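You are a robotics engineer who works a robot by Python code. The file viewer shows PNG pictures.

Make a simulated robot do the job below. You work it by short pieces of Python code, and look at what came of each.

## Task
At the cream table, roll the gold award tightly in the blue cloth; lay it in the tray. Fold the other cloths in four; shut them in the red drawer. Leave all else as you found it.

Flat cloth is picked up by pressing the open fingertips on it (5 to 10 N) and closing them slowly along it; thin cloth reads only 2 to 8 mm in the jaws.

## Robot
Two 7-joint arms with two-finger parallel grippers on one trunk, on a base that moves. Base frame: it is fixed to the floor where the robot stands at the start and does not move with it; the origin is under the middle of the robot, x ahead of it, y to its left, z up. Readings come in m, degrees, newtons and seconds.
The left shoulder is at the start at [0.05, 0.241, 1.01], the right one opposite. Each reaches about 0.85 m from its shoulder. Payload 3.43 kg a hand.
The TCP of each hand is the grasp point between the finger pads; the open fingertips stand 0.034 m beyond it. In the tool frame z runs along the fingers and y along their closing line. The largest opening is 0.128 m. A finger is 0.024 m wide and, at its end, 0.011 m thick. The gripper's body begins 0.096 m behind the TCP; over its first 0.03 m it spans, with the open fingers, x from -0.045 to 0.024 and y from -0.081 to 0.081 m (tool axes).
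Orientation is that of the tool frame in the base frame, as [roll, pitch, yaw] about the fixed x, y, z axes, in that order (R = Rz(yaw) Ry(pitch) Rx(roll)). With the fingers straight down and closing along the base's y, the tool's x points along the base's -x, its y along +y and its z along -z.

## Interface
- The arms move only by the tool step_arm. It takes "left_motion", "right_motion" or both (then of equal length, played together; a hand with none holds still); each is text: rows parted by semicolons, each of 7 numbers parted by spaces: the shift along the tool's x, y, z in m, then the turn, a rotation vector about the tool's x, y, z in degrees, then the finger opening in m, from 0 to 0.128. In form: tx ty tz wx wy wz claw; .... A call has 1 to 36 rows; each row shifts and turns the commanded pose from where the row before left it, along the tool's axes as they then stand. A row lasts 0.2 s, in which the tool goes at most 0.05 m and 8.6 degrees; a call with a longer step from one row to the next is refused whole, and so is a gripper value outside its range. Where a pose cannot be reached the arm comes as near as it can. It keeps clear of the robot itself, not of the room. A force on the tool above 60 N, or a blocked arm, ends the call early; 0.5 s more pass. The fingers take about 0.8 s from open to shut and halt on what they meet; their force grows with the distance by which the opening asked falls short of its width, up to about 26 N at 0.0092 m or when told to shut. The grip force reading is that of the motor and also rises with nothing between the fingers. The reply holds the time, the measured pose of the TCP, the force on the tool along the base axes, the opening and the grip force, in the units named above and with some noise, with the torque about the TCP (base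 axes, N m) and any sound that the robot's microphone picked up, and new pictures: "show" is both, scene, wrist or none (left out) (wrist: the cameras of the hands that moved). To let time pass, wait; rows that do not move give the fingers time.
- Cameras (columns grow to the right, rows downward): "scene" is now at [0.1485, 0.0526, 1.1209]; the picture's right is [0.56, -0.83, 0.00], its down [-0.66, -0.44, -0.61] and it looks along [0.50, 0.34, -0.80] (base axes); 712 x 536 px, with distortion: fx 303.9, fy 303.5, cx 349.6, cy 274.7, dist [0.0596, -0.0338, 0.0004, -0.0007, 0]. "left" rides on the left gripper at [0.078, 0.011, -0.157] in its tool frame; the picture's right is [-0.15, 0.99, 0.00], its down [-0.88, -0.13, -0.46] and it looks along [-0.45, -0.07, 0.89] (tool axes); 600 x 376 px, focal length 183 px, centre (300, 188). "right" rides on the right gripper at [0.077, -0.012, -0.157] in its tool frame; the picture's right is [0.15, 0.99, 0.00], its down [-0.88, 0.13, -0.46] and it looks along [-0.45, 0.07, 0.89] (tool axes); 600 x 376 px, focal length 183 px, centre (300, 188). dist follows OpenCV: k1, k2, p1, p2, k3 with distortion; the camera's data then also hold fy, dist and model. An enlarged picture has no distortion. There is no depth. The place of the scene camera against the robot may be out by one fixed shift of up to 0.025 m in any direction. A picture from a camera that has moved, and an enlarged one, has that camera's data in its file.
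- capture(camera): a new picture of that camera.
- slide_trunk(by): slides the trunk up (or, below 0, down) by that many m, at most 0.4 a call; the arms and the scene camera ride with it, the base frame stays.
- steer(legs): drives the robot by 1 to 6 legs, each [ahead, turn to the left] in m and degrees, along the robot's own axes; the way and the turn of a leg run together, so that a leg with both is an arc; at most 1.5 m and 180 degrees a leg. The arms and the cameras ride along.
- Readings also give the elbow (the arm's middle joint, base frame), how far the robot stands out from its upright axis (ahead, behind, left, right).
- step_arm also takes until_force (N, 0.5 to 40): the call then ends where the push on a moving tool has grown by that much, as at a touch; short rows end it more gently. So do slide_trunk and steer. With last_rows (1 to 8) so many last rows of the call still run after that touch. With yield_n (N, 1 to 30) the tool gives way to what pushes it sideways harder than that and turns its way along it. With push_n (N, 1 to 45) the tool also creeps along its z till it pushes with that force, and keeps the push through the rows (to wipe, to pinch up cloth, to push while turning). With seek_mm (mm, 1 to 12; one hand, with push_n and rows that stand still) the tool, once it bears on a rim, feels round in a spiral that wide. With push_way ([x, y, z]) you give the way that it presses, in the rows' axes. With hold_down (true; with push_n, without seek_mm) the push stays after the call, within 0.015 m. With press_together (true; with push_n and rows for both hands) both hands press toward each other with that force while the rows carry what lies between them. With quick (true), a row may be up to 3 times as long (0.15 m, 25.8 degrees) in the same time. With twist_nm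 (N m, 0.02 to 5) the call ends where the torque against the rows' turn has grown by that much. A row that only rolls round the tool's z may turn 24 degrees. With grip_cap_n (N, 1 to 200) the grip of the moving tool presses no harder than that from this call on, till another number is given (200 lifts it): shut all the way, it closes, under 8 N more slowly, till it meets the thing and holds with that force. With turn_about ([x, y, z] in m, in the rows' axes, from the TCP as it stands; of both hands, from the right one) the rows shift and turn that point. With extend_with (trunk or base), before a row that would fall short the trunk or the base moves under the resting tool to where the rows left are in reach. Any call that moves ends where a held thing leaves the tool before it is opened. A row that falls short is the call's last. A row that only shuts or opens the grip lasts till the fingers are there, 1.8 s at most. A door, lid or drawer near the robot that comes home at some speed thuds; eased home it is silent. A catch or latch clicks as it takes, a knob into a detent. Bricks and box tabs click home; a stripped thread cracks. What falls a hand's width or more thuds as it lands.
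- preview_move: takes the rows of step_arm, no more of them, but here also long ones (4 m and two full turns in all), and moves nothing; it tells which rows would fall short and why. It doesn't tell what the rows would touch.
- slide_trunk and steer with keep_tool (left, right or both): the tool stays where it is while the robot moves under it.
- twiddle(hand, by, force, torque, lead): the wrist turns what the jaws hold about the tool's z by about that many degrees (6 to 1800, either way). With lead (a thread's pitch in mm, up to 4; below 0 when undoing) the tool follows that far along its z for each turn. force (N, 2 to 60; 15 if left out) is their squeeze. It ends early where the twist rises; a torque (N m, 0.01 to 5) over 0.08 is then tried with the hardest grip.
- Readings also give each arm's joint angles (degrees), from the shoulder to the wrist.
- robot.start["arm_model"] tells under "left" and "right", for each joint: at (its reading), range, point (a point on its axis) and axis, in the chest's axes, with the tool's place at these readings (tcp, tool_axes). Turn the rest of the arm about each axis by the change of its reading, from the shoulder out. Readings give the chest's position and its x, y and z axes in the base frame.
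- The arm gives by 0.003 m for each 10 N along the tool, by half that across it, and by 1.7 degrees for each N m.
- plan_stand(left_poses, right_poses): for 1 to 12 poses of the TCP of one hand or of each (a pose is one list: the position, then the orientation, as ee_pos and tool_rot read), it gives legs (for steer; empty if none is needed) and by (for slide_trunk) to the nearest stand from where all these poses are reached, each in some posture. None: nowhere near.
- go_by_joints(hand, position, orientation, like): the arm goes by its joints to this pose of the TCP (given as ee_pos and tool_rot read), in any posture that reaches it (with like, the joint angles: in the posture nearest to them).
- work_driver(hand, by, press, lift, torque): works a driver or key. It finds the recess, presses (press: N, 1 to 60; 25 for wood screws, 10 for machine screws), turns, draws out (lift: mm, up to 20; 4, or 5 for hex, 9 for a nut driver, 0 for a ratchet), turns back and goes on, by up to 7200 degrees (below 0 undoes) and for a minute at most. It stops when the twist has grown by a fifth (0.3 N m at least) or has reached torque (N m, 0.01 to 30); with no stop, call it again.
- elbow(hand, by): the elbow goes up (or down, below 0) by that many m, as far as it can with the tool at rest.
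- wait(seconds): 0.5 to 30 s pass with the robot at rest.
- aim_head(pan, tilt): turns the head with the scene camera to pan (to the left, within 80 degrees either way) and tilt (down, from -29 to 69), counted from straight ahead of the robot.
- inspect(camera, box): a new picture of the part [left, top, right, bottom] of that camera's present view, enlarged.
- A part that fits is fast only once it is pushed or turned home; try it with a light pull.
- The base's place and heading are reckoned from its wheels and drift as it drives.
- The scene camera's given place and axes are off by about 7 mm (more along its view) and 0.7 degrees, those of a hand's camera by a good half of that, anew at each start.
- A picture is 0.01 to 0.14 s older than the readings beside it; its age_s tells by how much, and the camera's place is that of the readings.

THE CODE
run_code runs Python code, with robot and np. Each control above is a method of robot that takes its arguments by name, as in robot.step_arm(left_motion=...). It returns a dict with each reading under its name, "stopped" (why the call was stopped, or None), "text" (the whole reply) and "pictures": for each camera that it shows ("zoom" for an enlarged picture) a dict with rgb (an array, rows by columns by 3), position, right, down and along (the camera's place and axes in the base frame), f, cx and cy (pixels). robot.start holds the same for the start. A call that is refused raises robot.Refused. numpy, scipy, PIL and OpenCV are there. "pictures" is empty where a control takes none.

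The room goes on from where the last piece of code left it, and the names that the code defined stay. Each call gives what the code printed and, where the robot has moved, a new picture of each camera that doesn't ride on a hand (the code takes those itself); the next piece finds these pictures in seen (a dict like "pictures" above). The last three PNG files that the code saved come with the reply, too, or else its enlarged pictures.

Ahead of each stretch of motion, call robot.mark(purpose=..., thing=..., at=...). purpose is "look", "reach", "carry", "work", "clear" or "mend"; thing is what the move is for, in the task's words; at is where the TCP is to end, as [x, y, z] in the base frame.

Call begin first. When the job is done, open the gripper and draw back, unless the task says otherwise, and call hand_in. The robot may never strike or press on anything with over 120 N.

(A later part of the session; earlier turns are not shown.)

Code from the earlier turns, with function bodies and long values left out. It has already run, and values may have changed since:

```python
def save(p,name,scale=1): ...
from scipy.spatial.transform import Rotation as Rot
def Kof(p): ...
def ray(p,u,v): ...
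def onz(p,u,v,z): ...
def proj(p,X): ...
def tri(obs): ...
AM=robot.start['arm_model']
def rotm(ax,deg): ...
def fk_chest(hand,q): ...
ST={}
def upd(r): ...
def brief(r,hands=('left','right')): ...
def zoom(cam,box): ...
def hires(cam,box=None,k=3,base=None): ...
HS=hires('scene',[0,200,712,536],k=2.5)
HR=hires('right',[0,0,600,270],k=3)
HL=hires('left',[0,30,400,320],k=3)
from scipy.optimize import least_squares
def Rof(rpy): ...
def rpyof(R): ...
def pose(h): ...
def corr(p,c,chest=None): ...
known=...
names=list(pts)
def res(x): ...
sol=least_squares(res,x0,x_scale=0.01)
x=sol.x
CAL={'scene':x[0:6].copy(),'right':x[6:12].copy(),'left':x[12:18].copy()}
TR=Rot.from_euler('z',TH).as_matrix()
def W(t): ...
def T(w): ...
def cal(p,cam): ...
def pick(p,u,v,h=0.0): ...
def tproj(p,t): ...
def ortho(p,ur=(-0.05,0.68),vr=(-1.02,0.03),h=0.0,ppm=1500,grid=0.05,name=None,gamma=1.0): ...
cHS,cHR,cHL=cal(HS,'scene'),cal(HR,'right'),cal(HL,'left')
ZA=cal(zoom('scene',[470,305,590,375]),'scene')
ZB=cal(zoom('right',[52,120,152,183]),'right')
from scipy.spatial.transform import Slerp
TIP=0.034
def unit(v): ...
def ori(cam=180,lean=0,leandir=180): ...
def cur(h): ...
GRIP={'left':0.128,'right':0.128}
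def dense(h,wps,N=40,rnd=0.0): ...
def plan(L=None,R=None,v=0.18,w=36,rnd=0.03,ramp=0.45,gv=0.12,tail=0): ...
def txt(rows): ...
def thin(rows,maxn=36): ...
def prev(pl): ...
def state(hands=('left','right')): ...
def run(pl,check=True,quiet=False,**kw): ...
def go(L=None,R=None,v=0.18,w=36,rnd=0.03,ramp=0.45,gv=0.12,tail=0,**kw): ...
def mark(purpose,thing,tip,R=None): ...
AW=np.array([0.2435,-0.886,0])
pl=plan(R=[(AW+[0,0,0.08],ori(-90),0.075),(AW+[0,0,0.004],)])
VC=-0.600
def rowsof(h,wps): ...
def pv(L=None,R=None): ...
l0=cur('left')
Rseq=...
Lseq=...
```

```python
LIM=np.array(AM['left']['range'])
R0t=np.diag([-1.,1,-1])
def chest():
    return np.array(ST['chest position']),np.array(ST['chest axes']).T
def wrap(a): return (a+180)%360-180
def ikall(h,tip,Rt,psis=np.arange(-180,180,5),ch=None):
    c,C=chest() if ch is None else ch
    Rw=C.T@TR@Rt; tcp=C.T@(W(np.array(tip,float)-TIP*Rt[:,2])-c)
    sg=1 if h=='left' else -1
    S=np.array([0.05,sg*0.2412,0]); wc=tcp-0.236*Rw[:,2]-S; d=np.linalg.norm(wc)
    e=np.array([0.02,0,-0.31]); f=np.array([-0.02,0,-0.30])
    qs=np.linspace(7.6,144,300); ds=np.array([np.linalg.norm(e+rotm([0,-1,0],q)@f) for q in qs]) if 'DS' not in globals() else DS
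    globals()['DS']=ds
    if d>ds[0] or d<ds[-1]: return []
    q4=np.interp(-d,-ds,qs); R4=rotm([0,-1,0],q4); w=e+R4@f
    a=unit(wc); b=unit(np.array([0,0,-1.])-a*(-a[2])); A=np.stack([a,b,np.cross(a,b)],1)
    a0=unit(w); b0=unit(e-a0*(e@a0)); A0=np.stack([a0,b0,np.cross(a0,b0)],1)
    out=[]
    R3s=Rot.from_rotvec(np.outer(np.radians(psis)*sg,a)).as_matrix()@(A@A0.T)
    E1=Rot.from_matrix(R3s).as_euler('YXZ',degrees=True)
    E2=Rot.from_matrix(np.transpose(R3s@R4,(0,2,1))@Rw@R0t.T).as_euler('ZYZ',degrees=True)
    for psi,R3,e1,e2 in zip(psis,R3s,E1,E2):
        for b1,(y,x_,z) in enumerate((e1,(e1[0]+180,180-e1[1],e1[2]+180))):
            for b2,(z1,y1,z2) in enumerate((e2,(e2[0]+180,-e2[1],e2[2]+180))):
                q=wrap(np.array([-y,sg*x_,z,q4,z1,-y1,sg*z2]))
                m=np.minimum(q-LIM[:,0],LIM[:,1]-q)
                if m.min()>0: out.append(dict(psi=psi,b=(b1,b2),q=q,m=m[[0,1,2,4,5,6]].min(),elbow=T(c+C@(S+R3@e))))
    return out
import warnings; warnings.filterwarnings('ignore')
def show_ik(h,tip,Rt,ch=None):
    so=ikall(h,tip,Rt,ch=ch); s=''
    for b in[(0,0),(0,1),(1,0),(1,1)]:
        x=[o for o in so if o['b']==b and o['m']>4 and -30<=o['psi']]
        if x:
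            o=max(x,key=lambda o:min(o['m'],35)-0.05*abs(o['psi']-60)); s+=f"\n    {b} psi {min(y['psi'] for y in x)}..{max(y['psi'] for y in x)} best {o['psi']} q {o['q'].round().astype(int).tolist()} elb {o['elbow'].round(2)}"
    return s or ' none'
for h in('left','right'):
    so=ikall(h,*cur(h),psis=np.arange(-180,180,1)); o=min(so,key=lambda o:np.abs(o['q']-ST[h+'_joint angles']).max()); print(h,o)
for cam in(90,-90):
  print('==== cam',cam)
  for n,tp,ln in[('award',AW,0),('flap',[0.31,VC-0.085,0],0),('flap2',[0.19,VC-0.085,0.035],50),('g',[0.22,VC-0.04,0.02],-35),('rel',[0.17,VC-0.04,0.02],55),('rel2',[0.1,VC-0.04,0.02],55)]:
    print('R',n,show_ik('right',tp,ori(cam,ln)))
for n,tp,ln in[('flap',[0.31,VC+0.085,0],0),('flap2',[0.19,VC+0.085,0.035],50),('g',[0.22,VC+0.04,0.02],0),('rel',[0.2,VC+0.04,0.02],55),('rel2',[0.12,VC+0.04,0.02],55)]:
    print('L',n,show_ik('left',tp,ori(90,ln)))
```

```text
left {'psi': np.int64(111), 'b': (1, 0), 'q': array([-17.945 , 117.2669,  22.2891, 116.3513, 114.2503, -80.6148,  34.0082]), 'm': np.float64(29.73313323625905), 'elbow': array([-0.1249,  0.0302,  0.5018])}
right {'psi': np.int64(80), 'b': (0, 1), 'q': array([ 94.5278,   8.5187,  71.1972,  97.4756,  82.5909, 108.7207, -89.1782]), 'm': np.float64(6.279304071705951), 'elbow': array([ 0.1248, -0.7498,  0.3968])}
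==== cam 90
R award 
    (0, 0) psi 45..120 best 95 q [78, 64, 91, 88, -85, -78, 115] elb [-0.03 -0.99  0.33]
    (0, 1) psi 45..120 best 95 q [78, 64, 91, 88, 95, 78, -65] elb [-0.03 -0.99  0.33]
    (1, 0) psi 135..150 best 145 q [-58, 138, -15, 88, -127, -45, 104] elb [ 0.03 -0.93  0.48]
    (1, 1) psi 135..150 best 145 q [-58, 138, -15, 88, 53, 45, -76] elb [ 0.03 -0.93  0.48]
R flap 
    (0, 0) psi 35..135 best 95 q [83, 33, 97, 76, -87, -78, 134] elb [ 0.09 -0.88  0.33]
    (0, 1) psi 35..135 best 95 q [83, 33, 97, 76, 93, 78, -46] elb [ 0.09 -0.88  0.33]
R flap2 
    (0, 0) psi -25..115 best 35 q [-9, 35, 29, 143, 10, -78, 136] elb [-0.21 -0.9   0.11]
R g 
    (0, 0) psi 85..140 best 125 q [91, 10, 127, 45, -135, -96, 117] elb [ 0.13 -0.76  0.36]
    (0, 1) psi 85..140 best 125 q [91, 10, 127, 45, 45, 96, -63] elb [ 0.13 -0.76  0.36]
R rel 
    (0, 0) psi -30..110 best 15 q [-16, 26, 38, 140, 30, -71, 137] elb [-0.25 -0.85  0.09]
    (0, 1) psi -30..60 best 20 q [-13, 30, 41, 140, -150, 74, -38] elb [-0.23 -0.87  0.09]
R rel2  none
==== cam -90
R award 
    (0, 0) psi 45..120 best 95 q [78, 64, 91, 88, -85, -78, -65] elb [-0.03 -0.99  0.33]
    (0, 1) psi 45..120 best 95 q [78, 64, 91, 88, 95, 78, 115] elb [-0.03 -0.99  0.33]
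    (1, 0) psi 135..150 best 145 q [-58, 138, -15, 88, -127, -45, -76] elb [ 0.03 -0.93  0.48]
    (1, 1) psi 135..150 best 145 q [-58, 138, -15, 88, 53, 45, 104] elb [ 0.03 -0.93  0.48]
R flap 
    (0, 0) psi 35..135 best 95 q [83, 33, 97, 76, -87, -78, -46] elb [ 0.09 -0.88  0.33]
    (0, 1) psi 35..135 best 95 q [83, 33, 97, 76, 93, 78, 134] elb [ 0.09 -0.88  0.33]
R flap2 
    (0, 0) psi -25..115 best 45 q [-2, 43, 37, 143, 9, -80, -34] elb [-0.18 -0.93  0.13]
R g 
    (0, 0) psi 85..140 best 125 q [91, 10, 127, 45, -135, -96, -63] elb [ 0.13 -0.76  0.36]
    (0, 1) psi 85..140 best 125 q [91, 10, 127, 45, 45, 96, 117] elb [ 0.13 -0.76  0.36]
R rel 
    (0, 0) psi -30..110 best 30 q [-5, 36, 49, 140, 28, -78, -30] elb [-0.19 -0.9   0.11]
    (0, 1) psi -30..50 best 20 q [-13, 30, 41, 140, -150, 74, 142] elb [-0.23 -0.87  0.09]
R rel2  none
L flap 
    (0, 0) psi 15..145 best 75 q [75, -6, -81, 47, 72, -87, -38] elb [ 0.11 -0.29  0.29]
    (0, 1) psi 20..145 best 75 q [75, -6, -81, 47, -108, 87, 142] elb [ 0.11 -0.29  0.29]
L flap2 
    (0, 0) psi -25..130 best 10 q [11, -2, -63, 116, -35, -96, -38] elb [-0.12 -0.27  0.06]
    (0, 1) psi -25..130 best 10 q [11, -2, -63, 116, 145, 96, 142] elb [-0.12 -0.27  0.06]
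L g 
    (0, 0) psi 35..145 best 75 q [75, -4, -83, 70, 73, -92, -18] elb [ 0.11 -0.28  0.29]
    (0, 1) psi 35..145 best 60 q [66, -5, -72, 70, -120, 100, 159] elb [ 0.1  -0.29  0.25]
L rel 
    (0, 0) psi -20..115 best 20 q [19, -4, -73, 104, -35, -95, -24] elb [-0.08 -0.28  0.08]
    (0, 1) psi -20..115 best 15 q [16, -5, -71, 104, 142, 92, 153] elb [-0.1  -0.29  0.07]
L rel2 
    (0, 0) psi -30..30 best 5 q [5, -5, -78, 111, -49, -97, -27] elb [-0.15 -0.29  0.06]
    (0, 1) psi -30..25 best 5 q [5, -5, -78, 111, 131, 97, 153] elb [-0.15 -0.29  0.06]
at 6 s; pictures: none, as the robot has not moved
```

```python
import inspect as _insp
def ikall(h,tip,Rt,psis=np.arange(-180,180,5),ch=None):
    c,C=chest() if ch is None else ch
    Rw=C.T@TR@Rt; tcp=C.T@(W(np.array(tip,float)-TIP*Rt[:,2])-c)
    sg=1 if h=='left' else -1
    S=np.array([0.05,sg*0.2412,0]); wc=tcp-0.236*Rw[:,2]-S; d=np.linalg.norm(wc)
    e=np.array([0.02,0,-0.31]); f=np.array([-0.02,0,-0.30]); qs=np.linspace(7.6,144,300); ds=DS
    if d>ds[0] or d<ds[-1]: return []
    q4=np.interp(-d,-ds,qs); R4=rotm([0,-1,0],q4); w=e+R4@f
    a=unit(wc); b=unit(np.array([0,0,-1.])-a*(-a[2])); A=np.stack([a,b,np.cross(a,b)],1)
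    a0=unit(w); b0=unit(e-a0*(e@a0)); A0=np.stack([a0,b0,np.cross(a0,b0)],1)
    out=[]
    R3s=Rot.from_rotvec(np.outer(np.radians(psis)*sg,a)).as_matrix()@(A@A0.T)
    E1=Rot.from_matrix(R3s).as_euler('YXZ',degrees=True)
    E2=Rot.from_matrix(np.transpose(R3s@R4,(0,2,1))@Rw@R0t.T).as_euler('ZYZ',degrees=True)
    for psi,R3,e1,e2 in zip(psis,R3s,E1,E2):
        for b1,(y,x_,z) in enumerate((e1,(e1[0]+180,180-e1[1],e1[2]+180))):
            for (z1,y1,z2) in (e2,(e2[0]+180,-e2[1],e2[2]+180)):
                q=wrap(np.array([-y,sg*x_,sg*z,q4,sg*z1,-y1,sg*z2]))
                m=np.minimum(q-LIM[:,0],LIM[:,1]-q)
                if m.min()>0: out.append(dict(psi=int(psi),b=(b1,int(q[5]>0)),q=q,m=m[[0,1,2,4,5,6]].min(),elbow=T(c+C@(S+R3@e))))
    return out
def fkT(h,q):
    c,C=chest(); x,Rm,pts,ax=fk_chest(h,q); Rt=TR.T@C@Rm
    return T(c+C@x)+TIP*Rt[:,2],Rt,np.array([T(c+C@p) for p in pts])
def best(h,tip,Rt,psi=None,b=(0,0),ch=None):
    x=[o for o in ikall(h,tip,Rt,ch=ch) if o['b']==b and o['psi']>=-30]
    if not x: return None
    return max(x,key=lambda o:min(o['m'],35)-0.05*abs(o['psi']-60)) if psi is None else min(x,key=lambda o:abs(o['psi']-psi))
qR=best('right',AW+[-0.01,0.02,0.12],ori(-90),psi=75)['q']; print(qR)
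q0=np.array(ST['right_joint angles'])
for s in np.linspace(0,1,11):
    p,Rt,pts=fkT('right',q0+(qR-q0)*s); print(round(s,1),p.round(2),Rt[:,2].round(2),'wrist',pts[5].round(2),'elb',pts[3].round(2))
qL=best('left',[0.25,-0.33,0.15],ori(90),psi=75)['q']; print(qL)
q0=np.array(ST['left_joint angles'])
for s in np.linspace(0,1,11):
    p,Rt,pts=fkT('left',q0+(qL-q0)*s); print(round(s,1),p.round(2),Rt[:,2].round(2),'wrist',pts[5].round(2),'elb',pts[3].round(2))
```

```text
[  70.5827   63.0858  -59.8664   95.2559   82.3236 -103.2822  -60.6294]
0.0 [ 0.14 -0.47  0.23] [-0. -0. -1.] wrist [ 0.14 -0.47  0.5 ] elb [ 0.11 -0.76  0.45]
0.1 [ 0.09 -0.39  0.26] [-0.27  0.42 -0.87] wrist [ 0.16 -0.5   0.49] elb [ 0.11 -0.79  0.44]
0.2 [ 0.09 -0.33  0.35] [-0.36  0.77 -0.52] wrist [ 0.19 -0.54  0.49] elb [ 0.11 -0.82  0.42]
0.3 [ 0.15 -0.31  0.45] [-0.21  0.97 -0.11] wrist [ 0.21 -0.58  0.48] elb [ 0.1  -0.84  0.4 ]
0.4 [ 0.26 -0.35  0.52] [0.13 0.97 0.2 ] wrist [ 0.23 -0.62  0.47] elb [ 0.09 -0.87  0.38]
0.5 [ 0.38 -0.44  0.53] [0.53 0.8  0.29] wrist [ 0.24 -0.66  0.45] elb [ 0.08 -0.89  0.36]
0.6 [ 0.47 -0.56  0.47] [0.84 0.52 0.13] wrist [ 0.25 -0.7   0.44] elb [ 0.06 -0.92  0.35]
0.7 [ 0.51 -0.68  0.37] [ 0.95  0.25 -0.21] wrist [ 0.25 -0.74  0.43] elb [ 0.04 -0.94  0.34]
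0.8 [ 0.46 -0.77  0.25] [ 0.8   0.06 -0.6 ] wrist [ 0.25 -0.78  0.41] elb [ 0.02 -0.96  0.33]
0.9 [ 0.36 -0.83  0.16] [ 0.45 -0.02 -0.89] wrist [ 0.24 -0.83  0.4 ] elb [-0.01 -0.98  0.33]
1.0 [ 0.23 -0.87  0.12] [-0. -0. -1.] wrist [ 0.23 -0.87  0.39] elb [-0.03 -0.99  0.32]
[  83.2745   32.0097  -70.924    93.1194   84.9396 -105.7164  -30.9366]
0.0 [ 0.13 -0.12  0.19] [ 0.  0. -1.] wrist [ 0.13 -0.12  0.46] elb [-0.12  0.03  0.5 ]
0.1 [ 0.13 -0.08  0.19] [ 0.03 -0.07 -1.  ] wrist [ 0.12 -0.07  0.46] elb [-0.15  0.05  0.47]
0.2 [ 0.13 -0.07  0.17] [ 0.05 -0.15 -0.99] wrist [ 0.12 -0.03  0.44] elb [-0.17  0.06  0.42]
0.3 [ 0.13 -0.07  0.15] [ 0.06 -0.23 -0.97] wrist [ 0.12 -0.01  0.41] elb [-0.17  0.07  0.38]
0.4 [ 0.14 -0.09  0.12] [ 0.04 -0.31 -0.95] wrist [ 0.13 -0.01  0.38] elb [-0.15  0.07  0.33]
0.5 [ 0.16 -0.13  0.11] [ 0.01 -0.37 -0.93] wrist [ 0.16 -0.03  0.36] elb [-0.12  0.05  0.3 ]
0.6 [ 0.18 -0.17  0.1 ] [-0.03 -0.39 -0.92] wrist [ 0.19 -0.07  0.35] elb [-0.08  0.04  0.28]
0.7 [ 0.2  -0.22  0.1 ] [-0.07 -0.37 -0.93] wrist [ 0.22 -0.12  0.35] elb [-0.04  0.01  0.27]
0.8 [ 0.22 -0.26  0.11] [-0.09 -0.29 -0.95] wrist [ 0.24 -0.19  0.37] elb [ 0.01 -0.02  0.28]
0.9 [ 0.23 -0.3   0.13] [-0.07 -0.17 -0.98] wrist [ 0.25 -0.26  0.39] elb [ 0.05 -0.05  0.3 ]
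1.0 [ 0.25 -0.33  0.15] [-0. -0. -1.] wrist [ 0.25 -0.33  0.42] elb [ 0.08 -0.09  0.34]
at 6 s; pictures: none, as the robot has not moved
```

```python
def gbj(h,tip,Rt,like):
    r=upd(robot.go_by_joints(hand=h,position=W(np.array(tip,float)-TIP*Rt[:,2]).round(4).tolist(),orientation=rpyof(TR@Rt).round(2).tolist(),like=[float(round(a,1)) for a in like]))
    print(r['clock'],r['stopped'],[l for l in r['text'].split('\n') if not l.startswith(('left_','right_','clock','trunk travel','robot x','stands out','chest','head pan'))]); state([h]); return r
mark('reach','gold award',AW+[0,0,0.004])
tp=AW+[-0.01,0.02,0.12]
qR=best('right',tp,ori(-90),psi=90)['q']; print(qR)
try:
    r=gbj('right',tp,ori(-90),qR)
except robot.Refused as e: print('refused',e)
```

```text
[ 95.2372  65.7459 -92.4978  95.2559  92.348  -92.0587 -60.1033]
10.8 None []
 right: tip [ 0.234  -0.8663  0.1201] z [ 0.01  0.   -1.  ] x [ 0. -1. -0.] F [ 2.1 -0.9  1.9] w 0.1281 gf 0.1 q [93.9, 66.0, -90.5, 95.5, 91.8, -92.6, -60.2] elb [-0.04 -1.    0.37]
at 11 s; pictures: scene
```

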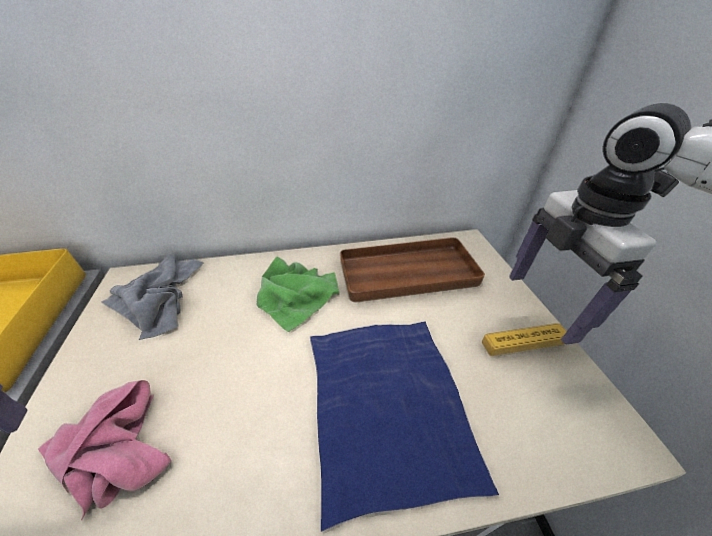

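```python
r=upd(robot.aim_head(pan=0,tilt=55))
def look(cam='scene',box=None,k=2.5,name=None):
    p=cal(hires(cam,box,k),cam)
    if name: save(p,name)
    return p
S3=look('scene',[0,100,712,500],2.5,'hs.png')
ortho(S3,name='o1.png')
R3=look('right',[150,40,450,260],3.5,'hr.png')
```

```text
at 12 s; pictures: scene, hs.png, o1.png, hr.png
```

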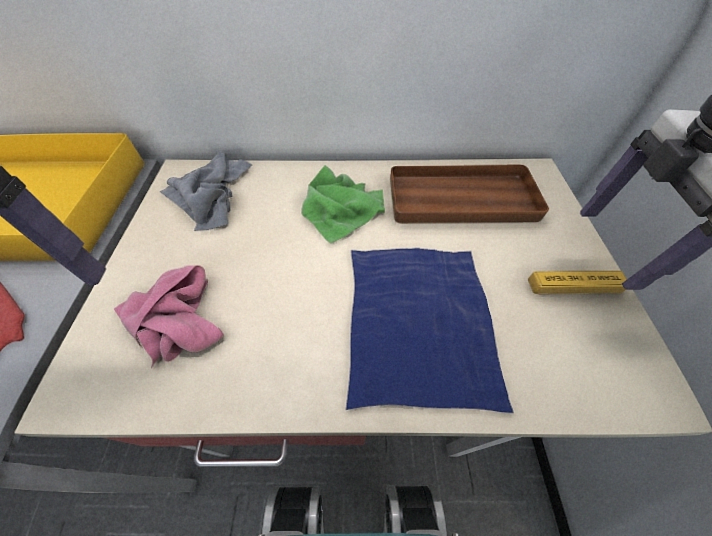

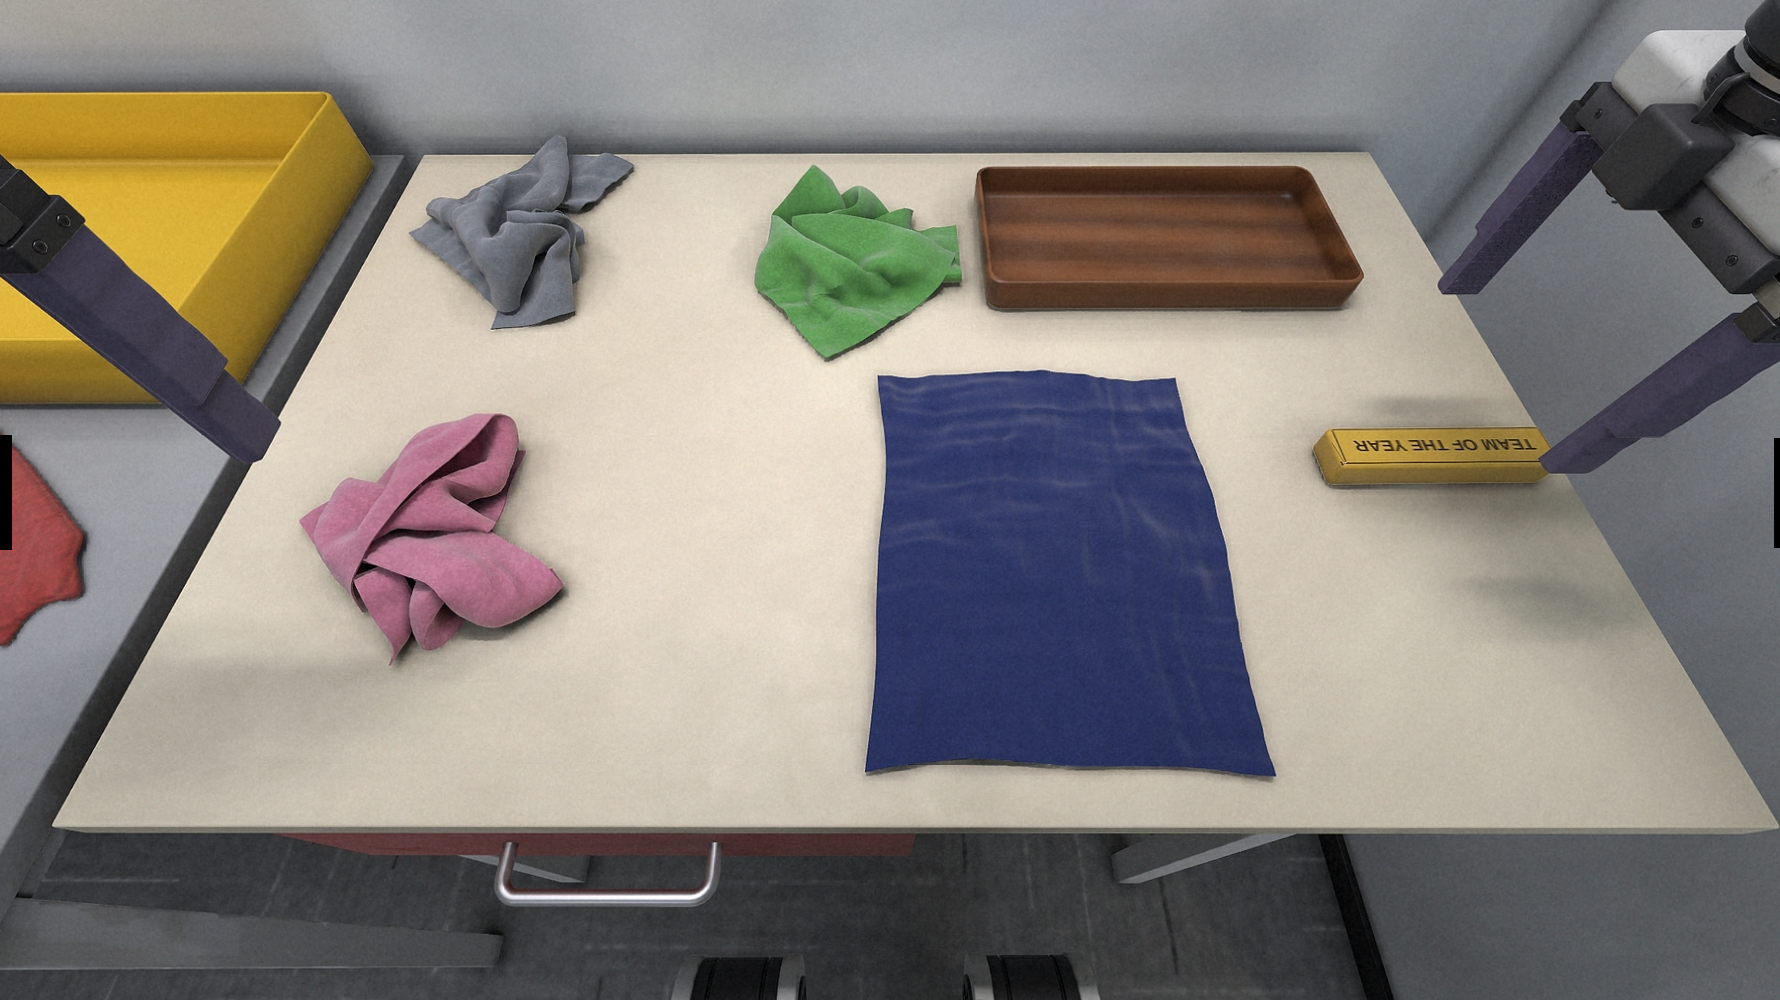

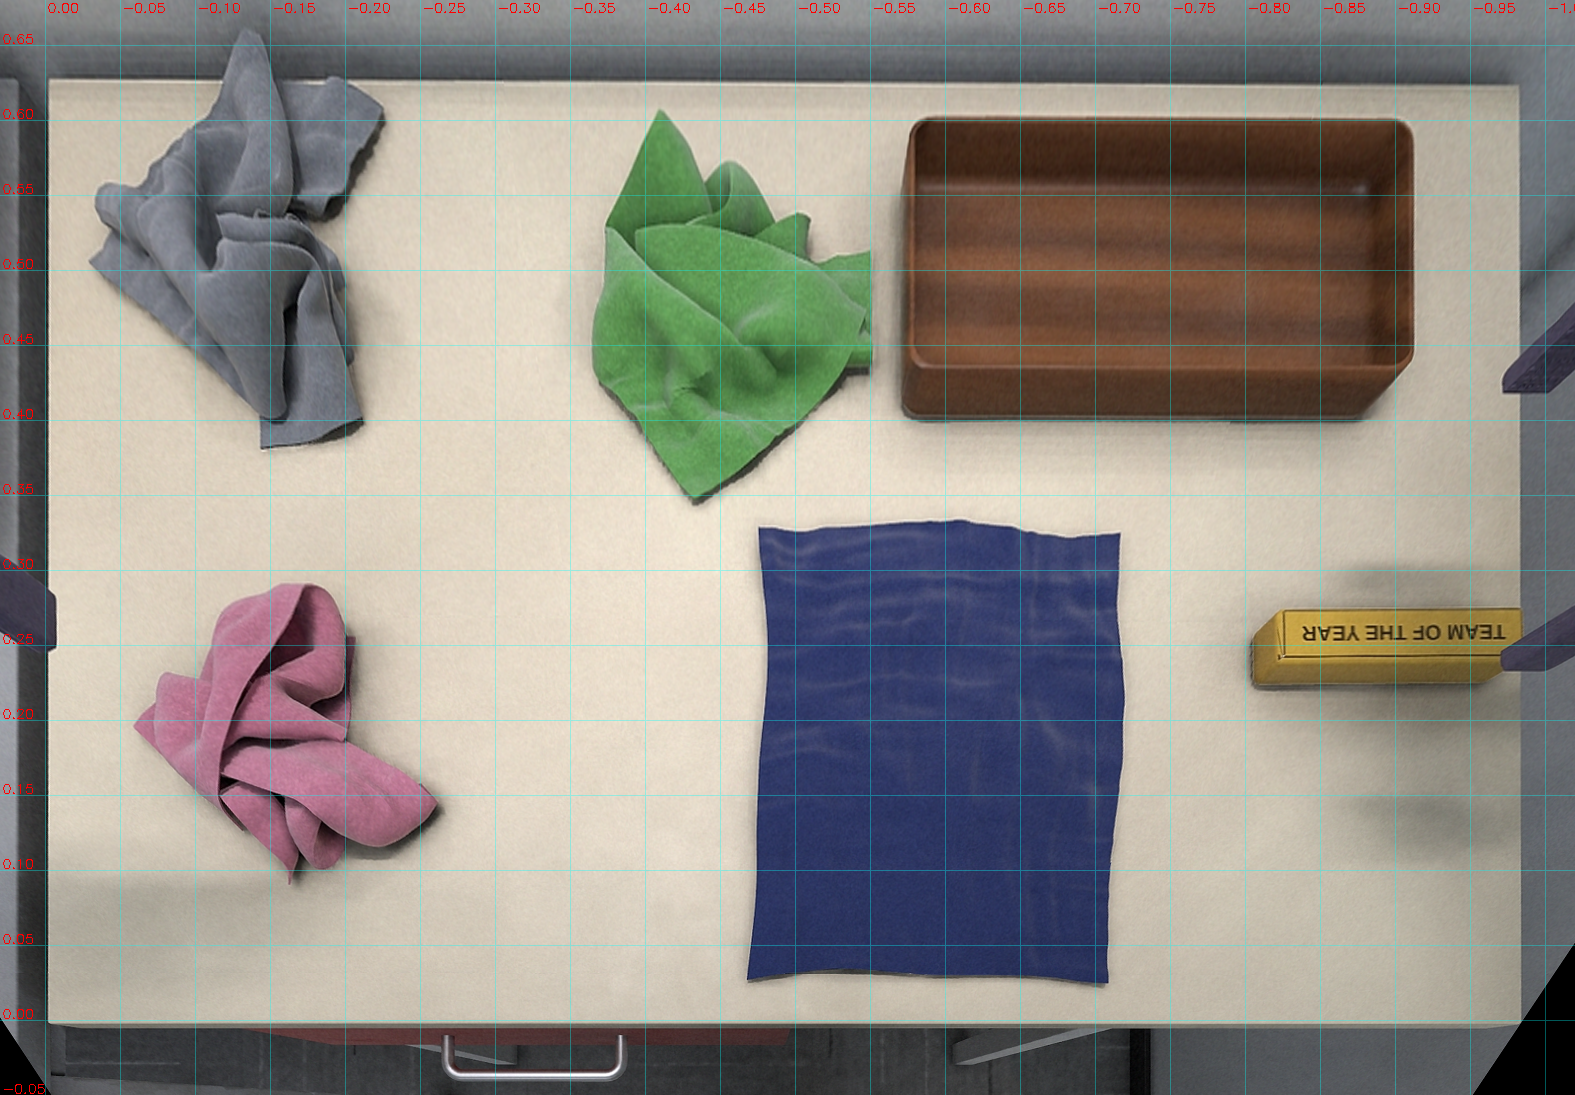

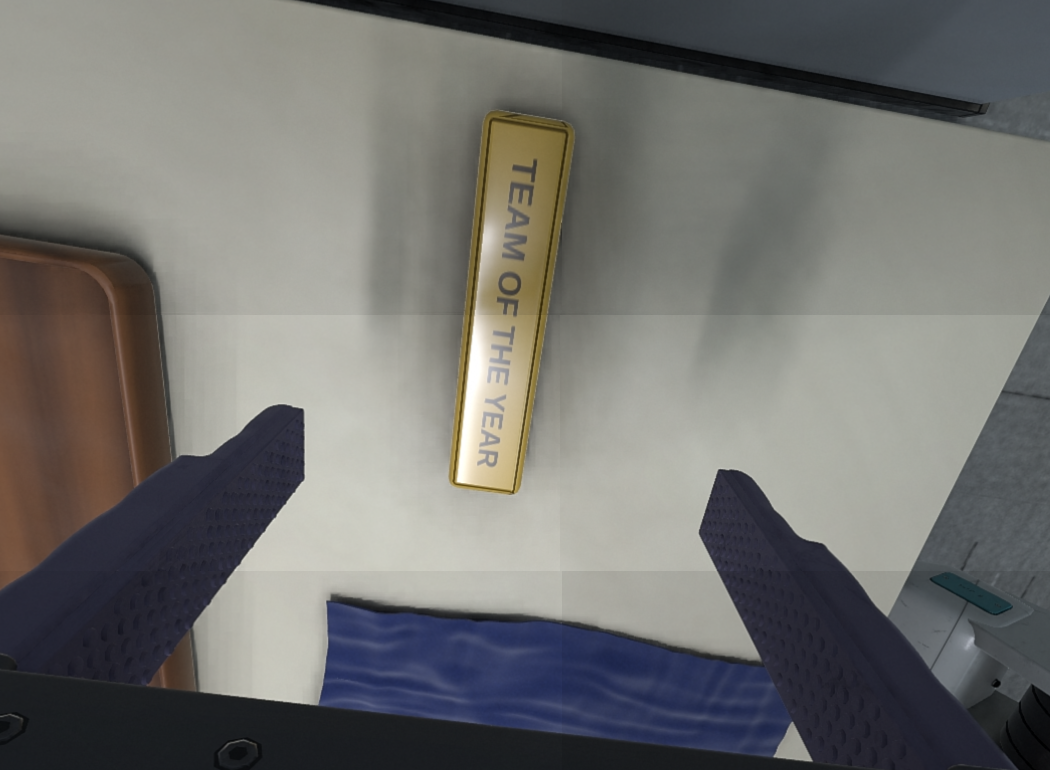

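```python
def uncal(p,cam):
    c=CAL[cam]; q=dict(p); C2=np.stack([p['right'],p['down'],p['along']],1); C=C2@Rot.from_rotvec(c[3:6]).as_matrix().T
    q['position']=p['position']-C@c[:3]; q['right'],q['down'],q['along']=C[:,0],C[:,1],C[:,2]; return q
views={'s':(HS,0),'r':(HR,1),'l':(HL,2),'s3':(uncal(S3,'scene'),0),'r3':(uncal(R3,'right'),1),'za':(uncal(ZA,'scene'),0),'zb':(uncal(ZB,'right'),1)}
pts2={k:(v[0],dict(v[1])) for k,v in pts.items()}
for n,uv in dict(FL=(52,826),BR=(1369,152),bNL=(865,772),bNR=(1276,775),bFL=(878,375),bFR=(1175,378),g=(825,358),p1=(390,664),p2=(299,522),gr=(491,329)).items(): pts2[n][1]['s3']=uv
pts2['bFR'][1]['r3']=(328,600)
pts2['aNL']=(None,{'za':(146,315),'zb':(492.5,204),'r3':(514,491),'s3':(1344,463)})
pts2['aFL']=(None,{'za':(101.5,238),'zb':(510,278),'r3':(455,484),'s3':(1332,430)})
pts2['aNR']=(None,{'za':(590.5,240.5),'zb':(42.5,141.5),'r3':(568,130)})
pts2['aFR']=(None,{'za':(528.5,169),'zb':(80,221),'r3':(491,119)})
pr3,Rr3=pose('right')
known2=known+[('s3',pr3+Rr3@[0,.064,.034],(1547,462)),('s3',pr3+Rr3@[0,-.064,.034],(1452,292))][:0]
names=list(pts2)
def runBA():
    X0=[tri([(views[c][0],*uv) for c,uv in pts2[n][1].items()])[0] for n in names]
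    def mk(x):
        C={}
        for c,(p,i) in views.items():
            q=corr(p,x[6*i:6*i+6])
            if i==0: q['position']=q['position']+x[19:22]
            C[c]=q
        return C
    def res(x):
        C=mk(x); zt=x[18]; out=[]
        for j,n in enumerate(names):
            X=x[22+3*j:25+3*j]
            for c,uv in pts2[n][1].items(): out+=list((proj(C[c],X)[0]-uv)/(1.2 if c[0]!='z' else 2.5))
            if pts2[n][0]==0: out.append((X[2]-zt)/0.0005)
            elif n[0]=='b': out.append((X[2]-zt-0.003)/0.002)
        for c,X,uv in known2: out+=list((proj(C[c],X)[0]-uv)/4)
        out+=list(x[0:3]/0.005)+list(x[3:6]/np.radians(0.6))+list(x[19:22]/0.012)
        for i in(1,2): out+=list(x[6*i:6*i+3]/0.003)+list(x[6*i+3:6*i+6]/np.radians(0.35))
        return np.array(out)
    return least_squares(res,np.r_[np.zeros(18),0.783,np.zeros(3),np.ravel(X0)],x_scale=0.01)
sol=runBA(); x=sol.x; print('cost',sol.cost,len(sol.fun),np.abs(sol.fun).max())
for i,c in enumerate('srl'): print(c,x[6*i:6*i+3],np.degrees(x[6*i+3:6*i+6]))
print('zt',x[18],'shift',x[19:22])
for j,n in enumerate(names): print(n,T(x[22+3*j:25+3*j]))
```

```text
Traceback (most recent call last):
  File "code19", line 6, in <module>
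    pts2={k:(v[0],dict(v[1])) for k,v in pts.items()}
                                         ^^^^^^^^^
AttributeError: 'numpy.ndarray' object has no attribute 'items'. Did you mean: 'item'?
at 12 s; pictures: none, as the robot has not moved
```

```python
pts2={'FL':(0,{'r':(1593,312),'l':(1079,46)}),'FR':(0,{'s':(1708,679),'r':(-1,2)}),'BR':(0,{'s':(1190,74),'l':(233,848)}),
'bNL':(None,{'s':(805,813),'r':(914,233),'l':(319,232)}),'bNR':(None,{'s':(1238,723),'r':(524,154)}),'bFL':(None,{'s':(776,341),'r':(848,621),'l':(521,606)}),
'bFR':(None,{'s':(1062,303),'l':(265,633)}),'g':(None,{'s':(722,331),'r':(893,644)}),'p1':(None,{'s':(220,789),'r':(1309,408),'l':(817,265)}),
'p2':(None,{'s':(114,613),'r':(1364,556),'l':(990,398)}),'gr':(None,{'s':(359,346),'l':(913,610)})}
for n,uv in dict(FL=(52,826),BR=(1369,152),bNL=(865,772),bNR=(1276,775),bFL=(878,375),bFR=(1175,378),g=(825,358),p1=(390,664),p2=(299,522),gr=(491,329)).items(): pts2[n][1]['s3']=uv
pts2['bFR'][1]['r3']=(328,600)
pts2['aNL']=(None,{'za':(146,315),'zb':(492.5,204),'r3':(514,491),'s3':(1344,463)})
pts2['aFL']=(None,{'za':(101.5,238),'zb':(510,278),'r3':(455,484),'s3':(1332,430)})
pts2['aNR']=(None,{'za':(590.5,240.5),'zb':(42.5,141.5),'r3':(568,130)})
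pts2['aFR']=(None,{'za':(528.5,169),'zb':(80,221),'r3':(491,119)})
known2=known
names=list(pts2)
def runBA():
    X0=[tri([(views[c][0],*uv) for c,uv in pts2[n][1].items()])[0] for n in names]
    def mk(x):
        C={}
        for c,(p,i) in views.items():
            q=corr(p,x[6*i:6*i+6])
            if i==0: q['position']=q['position']+x[19:22]
            C[c]=q
        return C
    def res(x):
        C=mk(x); zt=x[18]; out=[]
        for j,n in enumerate(names):
            X=x[22+3*j:25+3*j]
            for c,uv in pts2[n][1].items(): out+=list((proj(C[c],X)[0]-uv)/(1.2 if c[0]!='z' else 2.5))
            if pts2[n][0]==0: out.append((X[2]-zt)/0.0005)
            elif n[0]=='b': out.append((X[2]-zt-0.003)/0.002)
        for c,X,uv in known2: out+=list((proj(C[c],X)[0]-uv)/4)
        out+=list(x[0:3]/0.005)+list(x[3:6]/np.radians(0.6))+list(x[19:22]/0.012)
        for i in(1,2): out+=list(x[6*i:6*i+3]/0.003)+list(x[6*i+3:6*i+6]/np.radians(0.35))
        return np.array(out)
    return least_squares(res,np.r_[np.zeros(18),0.783,np.zeros(3),np.ravel(X0)],x_scale=0.01)
sol=runBA(); x=sol.x; print('cost',sol.cost,len(sol.fun),np.abs(sol.fun).max())
for i,c in enumerate('srl'): print(c,x[6*i:6*i+3],np.degrees(x[6*i+3:6*i+6]))
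print('zt',x[18],'shift',x[19:22])
for j,n in enumerate(names): print(n,T(x[22+3*j:25+3*j]))
```

```text
cost 17.679066643176665 142 1.7727201358630824
s [ 0.0024 -0.0026 -0.0058] [-0.2353 -0.0412  0.4277]
r [ 0.0023 -0.003   0.0002] [ 0.0366  0.2169 -0.0383]
l [ 0.0001 -0.0032  0.0053] [-0.0904  0.0422  0.2769]
zt 0.7808992526564471 shift [0.0071 0.0088 0.007 ]
FL [-0.0003  0.0007 -0.0028]
FR [-0.0017 -0.9944 -0.0026]
BR [ 0.6336 -0.9948 -0.0028]
bNL [ 0.0275 -0.4707  0.0004]
bNR [ 0.0247 -0.7129  0.0016]
bFL [ 0.3282 -0.4792  0.003 ]
bFR [ 0.3249 -0.7213  0.0022]
g [ 0.3426 -0.4362  0.008 ]
p1 [ 0.0908 -0.1658  0.0031]
p2 [ 0.1957 -0.0622  0.0032]
gr [ 0.3871 -0.1428 -0.0029]
aNL [ 0.2299 -0.8152  0.0225]
aFL [ 0.2586 -0.8152  0.0237]
aNR [ 0.2313 -0.9686  0.0224]
aFR [ 0.2608 -0.9678  0.0224]
at 12 s; pictures: none, as the robot has not moved
```

```python
CAL={'scene':x[0:6].copy(),'right':x[6:12].copy(),'left':x[12:18].copy()}; SHIFT=x[19:22].copy()
ZT=0.781; TO=np.array([0.3747,0.5525,ZT])
def cal(p,cam):
    q=corr(p,CAL[cam])
    if cam=='scene': q['position']=q['position']+SHIFT
    return q
AW=np.array([0.245,-0.892,0]); RA=ori(-90+0.7)
mark('reach','gold award',AW+[0,0,0.006])
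r=go(R=[(AW+[0,0,0.06],RA,0.07),(AW+[0,0,0.006],RA,0.065)],v=[0.15,0.08])
r=upd(robot.step_arm(right_motion='0 0 0 0 0 0 0.022; 0 0 0 0 0 0 0.022')); GRIP['right']=0.022; state(['right'])
R4=look('right',[150,40,450,260],3,'hr.png')
```

```text
t=14.2 rows=9 stopped=None ["right joints allow a turn about the tool's z of: [230.0, -100.0]"]
 right: tip [ 0.244  -0.8918  0.0061] z [-0.  0. -1.] x [ 0.01 -1.   -0.  ] F [-0.3 -1.6  0.4] w 0.064 gf 0.1 q [80.5, 64.2, -93.5, 87.4, 86.6, -77.9, -66.6] elb [-0.03 -0.99  0.34]
 right: tip [ 0.2441 -0.8918  0.0062] z [-0.  0. -1.] x [ 0.01 -1.   -0.  ] F [-0.4 -1.4  0.9] w 0.0364 gf 26.1 q [80.5, 64.2, -93.5, 87.4, 86.6, -77.9, -66.6] elb [-0.03 -0.99  0.34]
at 15 s; pictures: scene, hr.png
```

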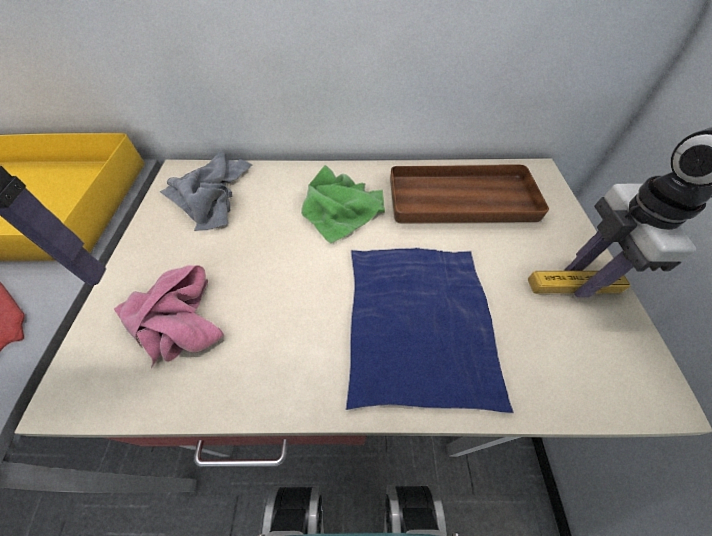

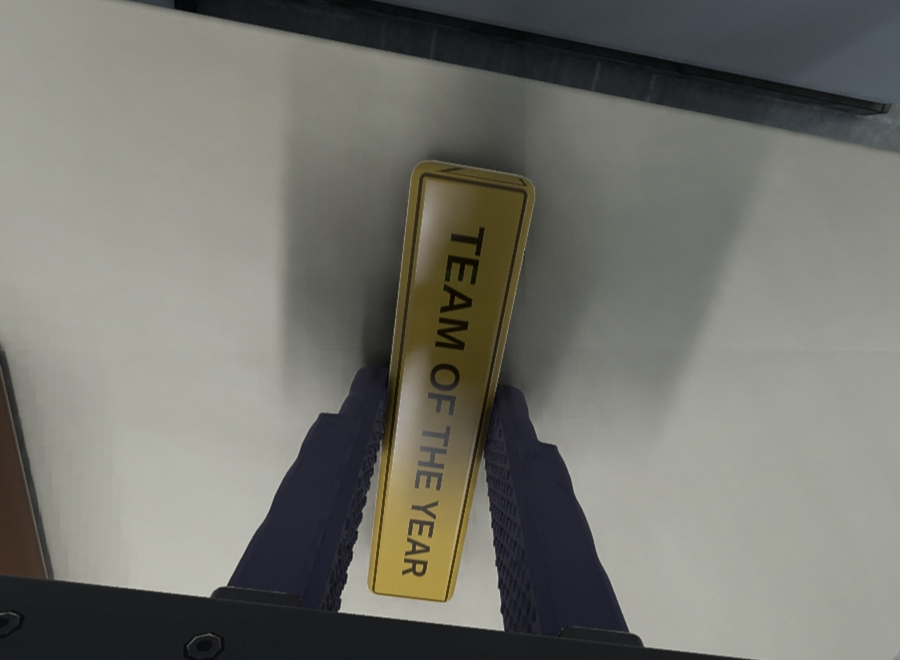

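```python
VC=-0.600; BP=np.array([0.2255,VC,0]); RB=ori(-91.0)
mark('carry','gold award',BP+[0,0,0.009])
r=go(R=[(AW+[0,0,0.055],),(BP+[0,0,0.055],RB),(BP+[0,0,0.018],)],v=[0.15,0.2,0.1],tail=2)
r=go(R=[(BP+[0,0,0.004],)],v=0.012,ramp=0,until_force=5)
```

```text
t=18.3 rows=15 stopped=None ["right joints allow a turn about the tool's z of: [210.0, -150.0]"]
 right: tip [ 0.2259 -0.5996  0.0167] z [-0.  0. -1.] x [-0.02 -1.    0.  ] F [ 0.3  0.1 -0.8] w 0.0364 gf 26.4 q [81.7, 31.1, -93.2, 96.9, 81.9, -83.4, -22.1] elb [ 0.09 -0.87  0.32]
t=20.4 rows=6 stopped=stopped in row 6 (right hand): the force on the tool changed by as much as was asked; the commanded pose now lies on the row's line, as far along as the tool got ["right joints allow a turn about the tool's z of: [210.0, -150.0]", "stopped in row 6 (right hand): the force on the tool changed by as much as was asked; the commanded pose now lies on the row's line, as far along as the tool got"]
 right: tip [ 0.2259 -0.6005  0.007 ] z [ 0. -0. -1.] x [-0.02 -1.    0.  ] F [-0.2 -0.3 -0.2] w 0.0364 gf 26.1 q [80.8, 30.9, -94.4, 96.3, 81.0, -81.9, -22.3] elb [ 0.09 -0.87  0.32]
at 20 s; pictures: scene
```

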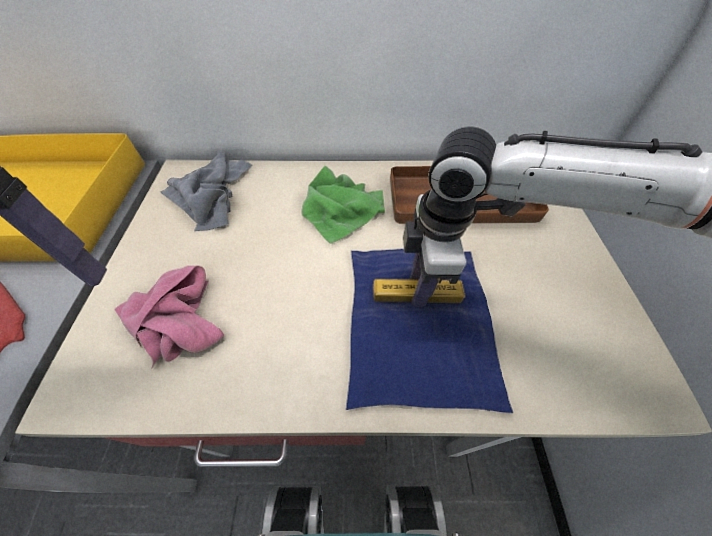

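```python
mark('clear','gold award',BP+[0.02,-0.02,0.06])
GRIP['right']=0.036
PR=np.array([0.308,VC-0.078,0]); PL=np.array([0.310,VC+0.078,0])
r=go(R=[(BP+[0,0,0.009],None,0.056),(BP+[0,0,0.055],None,0.056),(PR+[0,0,0.05],ori(-91),0.034)],v=0.15,gv=0.06)
mark('reach','blue cloth',PL)
tp=PL+[-0.03,0.09,0.11]
o=best('left',tp,ori(89),psi=80); print(o)
r=gbj('left',tp,ori(89),o['q'])
S4=look('scene',[300,200,560,430],4,'hs.png')
ortho(S4,ur=(0,0.38),vr=(-0.78,-0.42),h=0.003,ppm=2500,grid=0.02,name='o1.png',gamma=0.7);
```

```text
t=22.8 rows=9 stopped=None ["right joints allow a turn about the tool's z of: [210.0, -130.0]"]
 right: tip [ 0.3074 -0.6781  0.0496] z [-0. -0. -1.] x [-0.02 -1.    0.  ] F [-1.9  0.1 -0.4] w 0.035 gf 0.2 q [84.2, 33.8, -89.8, 79.2, 85.9, -86.3, -43.1] elb [ 0.09 -0.88  0.34]
{'psi': 80, 'b': (0, 0), 'q': array([ 84.8132,  14.523 , -79.9356,  76.6133,  83.0357, -97.3156, -30.1942]), 'm': np.float64(17.684388090884738), 'elbow': array([ 0.1174, -0.1816,  0.3442])}
26.6 None []
 left: tip [ 0.2801 -0.4313  0.1097] z [-0.    0.01 -1.  ] x [0.02 1.   0.01] F [-0.9  0.  -0.9] w 0.1281 gf 0.1 q [83.6, 14.1, -78.1, 76.3, 81.4, -98.9, -30.5] elb [ 0.12 -0.18  0.34]
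at 27 s; pictures: scene, hs.png, o1.png
```

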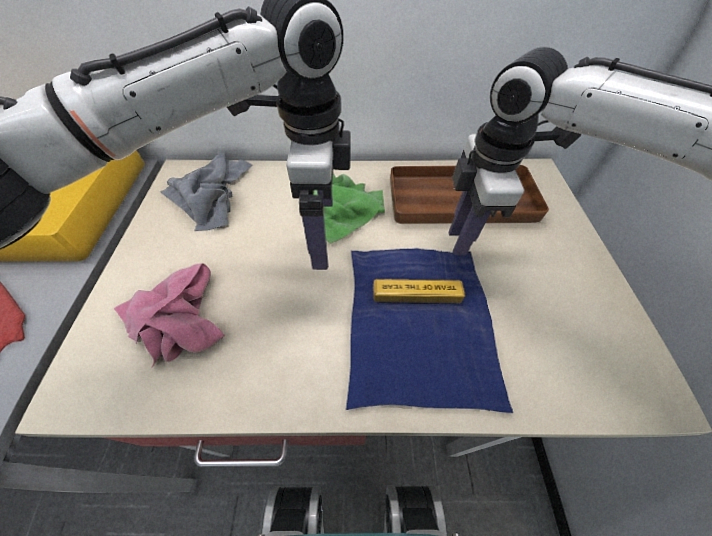

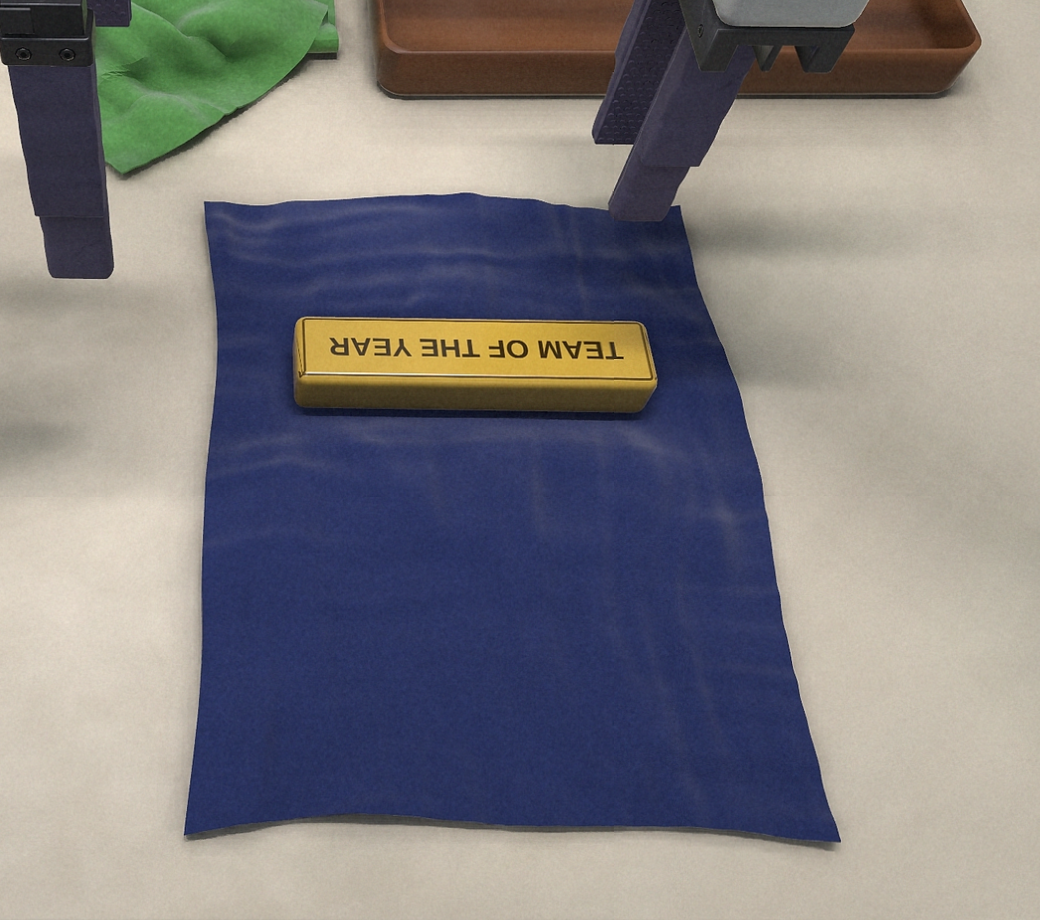

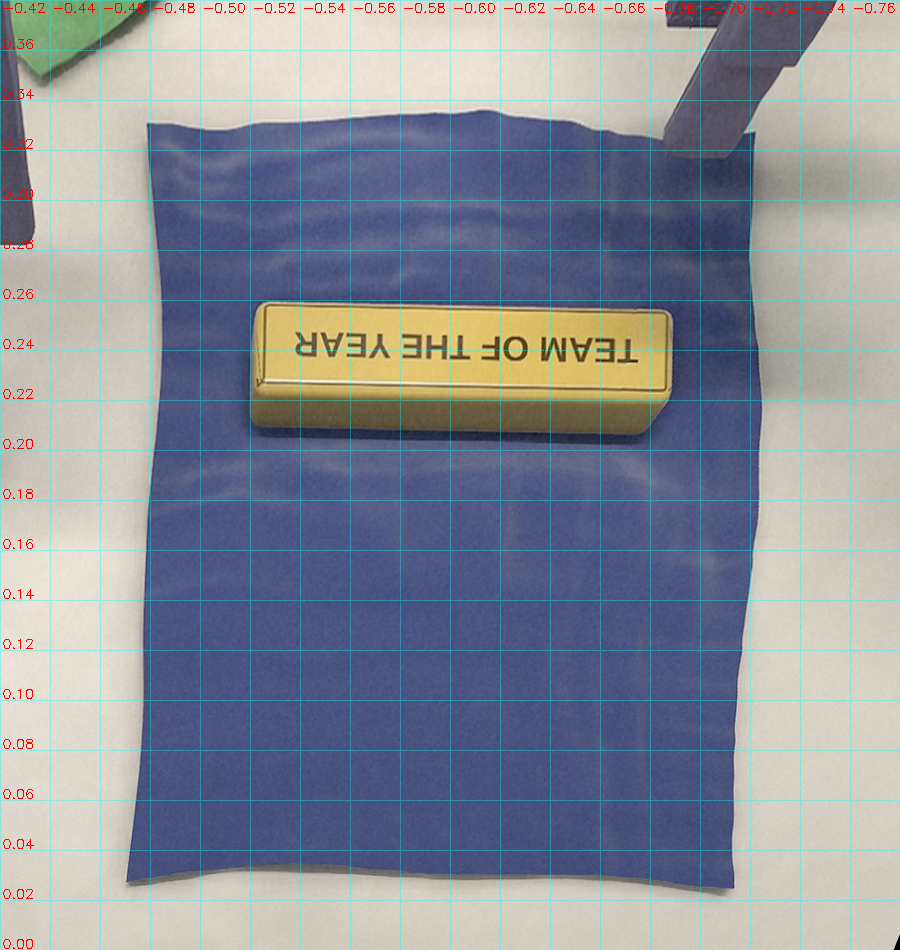

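```python
PR=np.array([0.303,VC-0.078,0]); PL=np.array([0.307,VC+0.078,0])
mark('reach','blue cloth',PL)
r=go(L=[(PL+[0,0,0.045],ori(89),0.034),(PL+[0,0,0.005],)],R=[(PR+[0,0,0.04],ori(-91),0.034),(PR+[0,0,0.005],)],v=[0.15,0.06])
def pinch_rows(h,g0,shift_dir=None,n0=5,n=8,g1=0.0,n1=2):
    """still rows, then slow closing; shift_dir (table frame) = way in which the hand moves by half the closing"""
    Rt=cur(h)[1]; d=np.zeros(3) if shift_dir is None else Rt.T@np.array(shift_dir,float)*(g0-0.004)/2/n
    rows=[np.r_[np.zeros(6),g0]]*n0+[np.r_[d,0,0,0,g0+(g1-g0)*(i+1)/n] for i in range(n)]+[np.r_[np.zeros(6),g1]]*n1
    return np.array(rows)
mark('work','blue cloth',PL)
r=run({h:np.array([np.r_[np.zeros(6),0.034]]*5) for h in('left','right')},push_n=7)
```

```text
t=28.9 rows=10 stopped=None ["left joints allow a turn about the tool's z of: [130.0, -210.0]", "right joints allow a turn about the tool's z of: [210.0, -130.0]"]
 left: tip [ 0.3068 -0.5228  0.0059] z [ 0.   -0.01 -1.  ] x [ 0.02  1.   -0.01] F [ 0.1 -0.5  0.5] w 0.0339 gf 0.1 q [76.4, -6.1, -83.6, 47.9, 75.0, -86.3, -37.7] elb [ 0.11 -0.29  0.3 ]
 right: tip [ 0.3024 -0.6782  0.0047] z [-0. -0. -1.] x [-0.02 -1.    0.  ] F [-1.3  0.8  0.1] w 0.035 gf 0.1 q [80.5, 33.6, -92.2, 78.8, 83.5, -81.4, -42.3] elb [ 0.08 -0.88  0.32]
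t=30.2 rows=5 stopped=None ["left joints allow a turn about the tool's z of: [130.0, -210.0]", "right joints allow a turn about the tool's z of: [210.0, -130.0]"]
 left: tip [ 0.3071 -0.523   0.0005] z [ 0.   -0.01 -1.  ] x [ 0.02  1.   -0.01] F [ 0.1 -0.   6.1] w 0.0339 gf 0.0 q [75.8, -6.4, -83.8, 47.1, 74.5, -85.7, -38.2] elb [ 0.11 -0.29  0.3 ]
 right: tip [ 0.3028 -0.6779 -0.0005] z [ 0. -0. -1.] x [-0.02 -1.    0.  ] F [-1.7 -1.9  8.7] w 0.0322 gf 0.8 q [79.8, 33.3, -92.3, 78.2, 83.0, -80.7, -42.5] elb [ 0.08 -0.88  0.32]
at 30 s; pictures: scene
```

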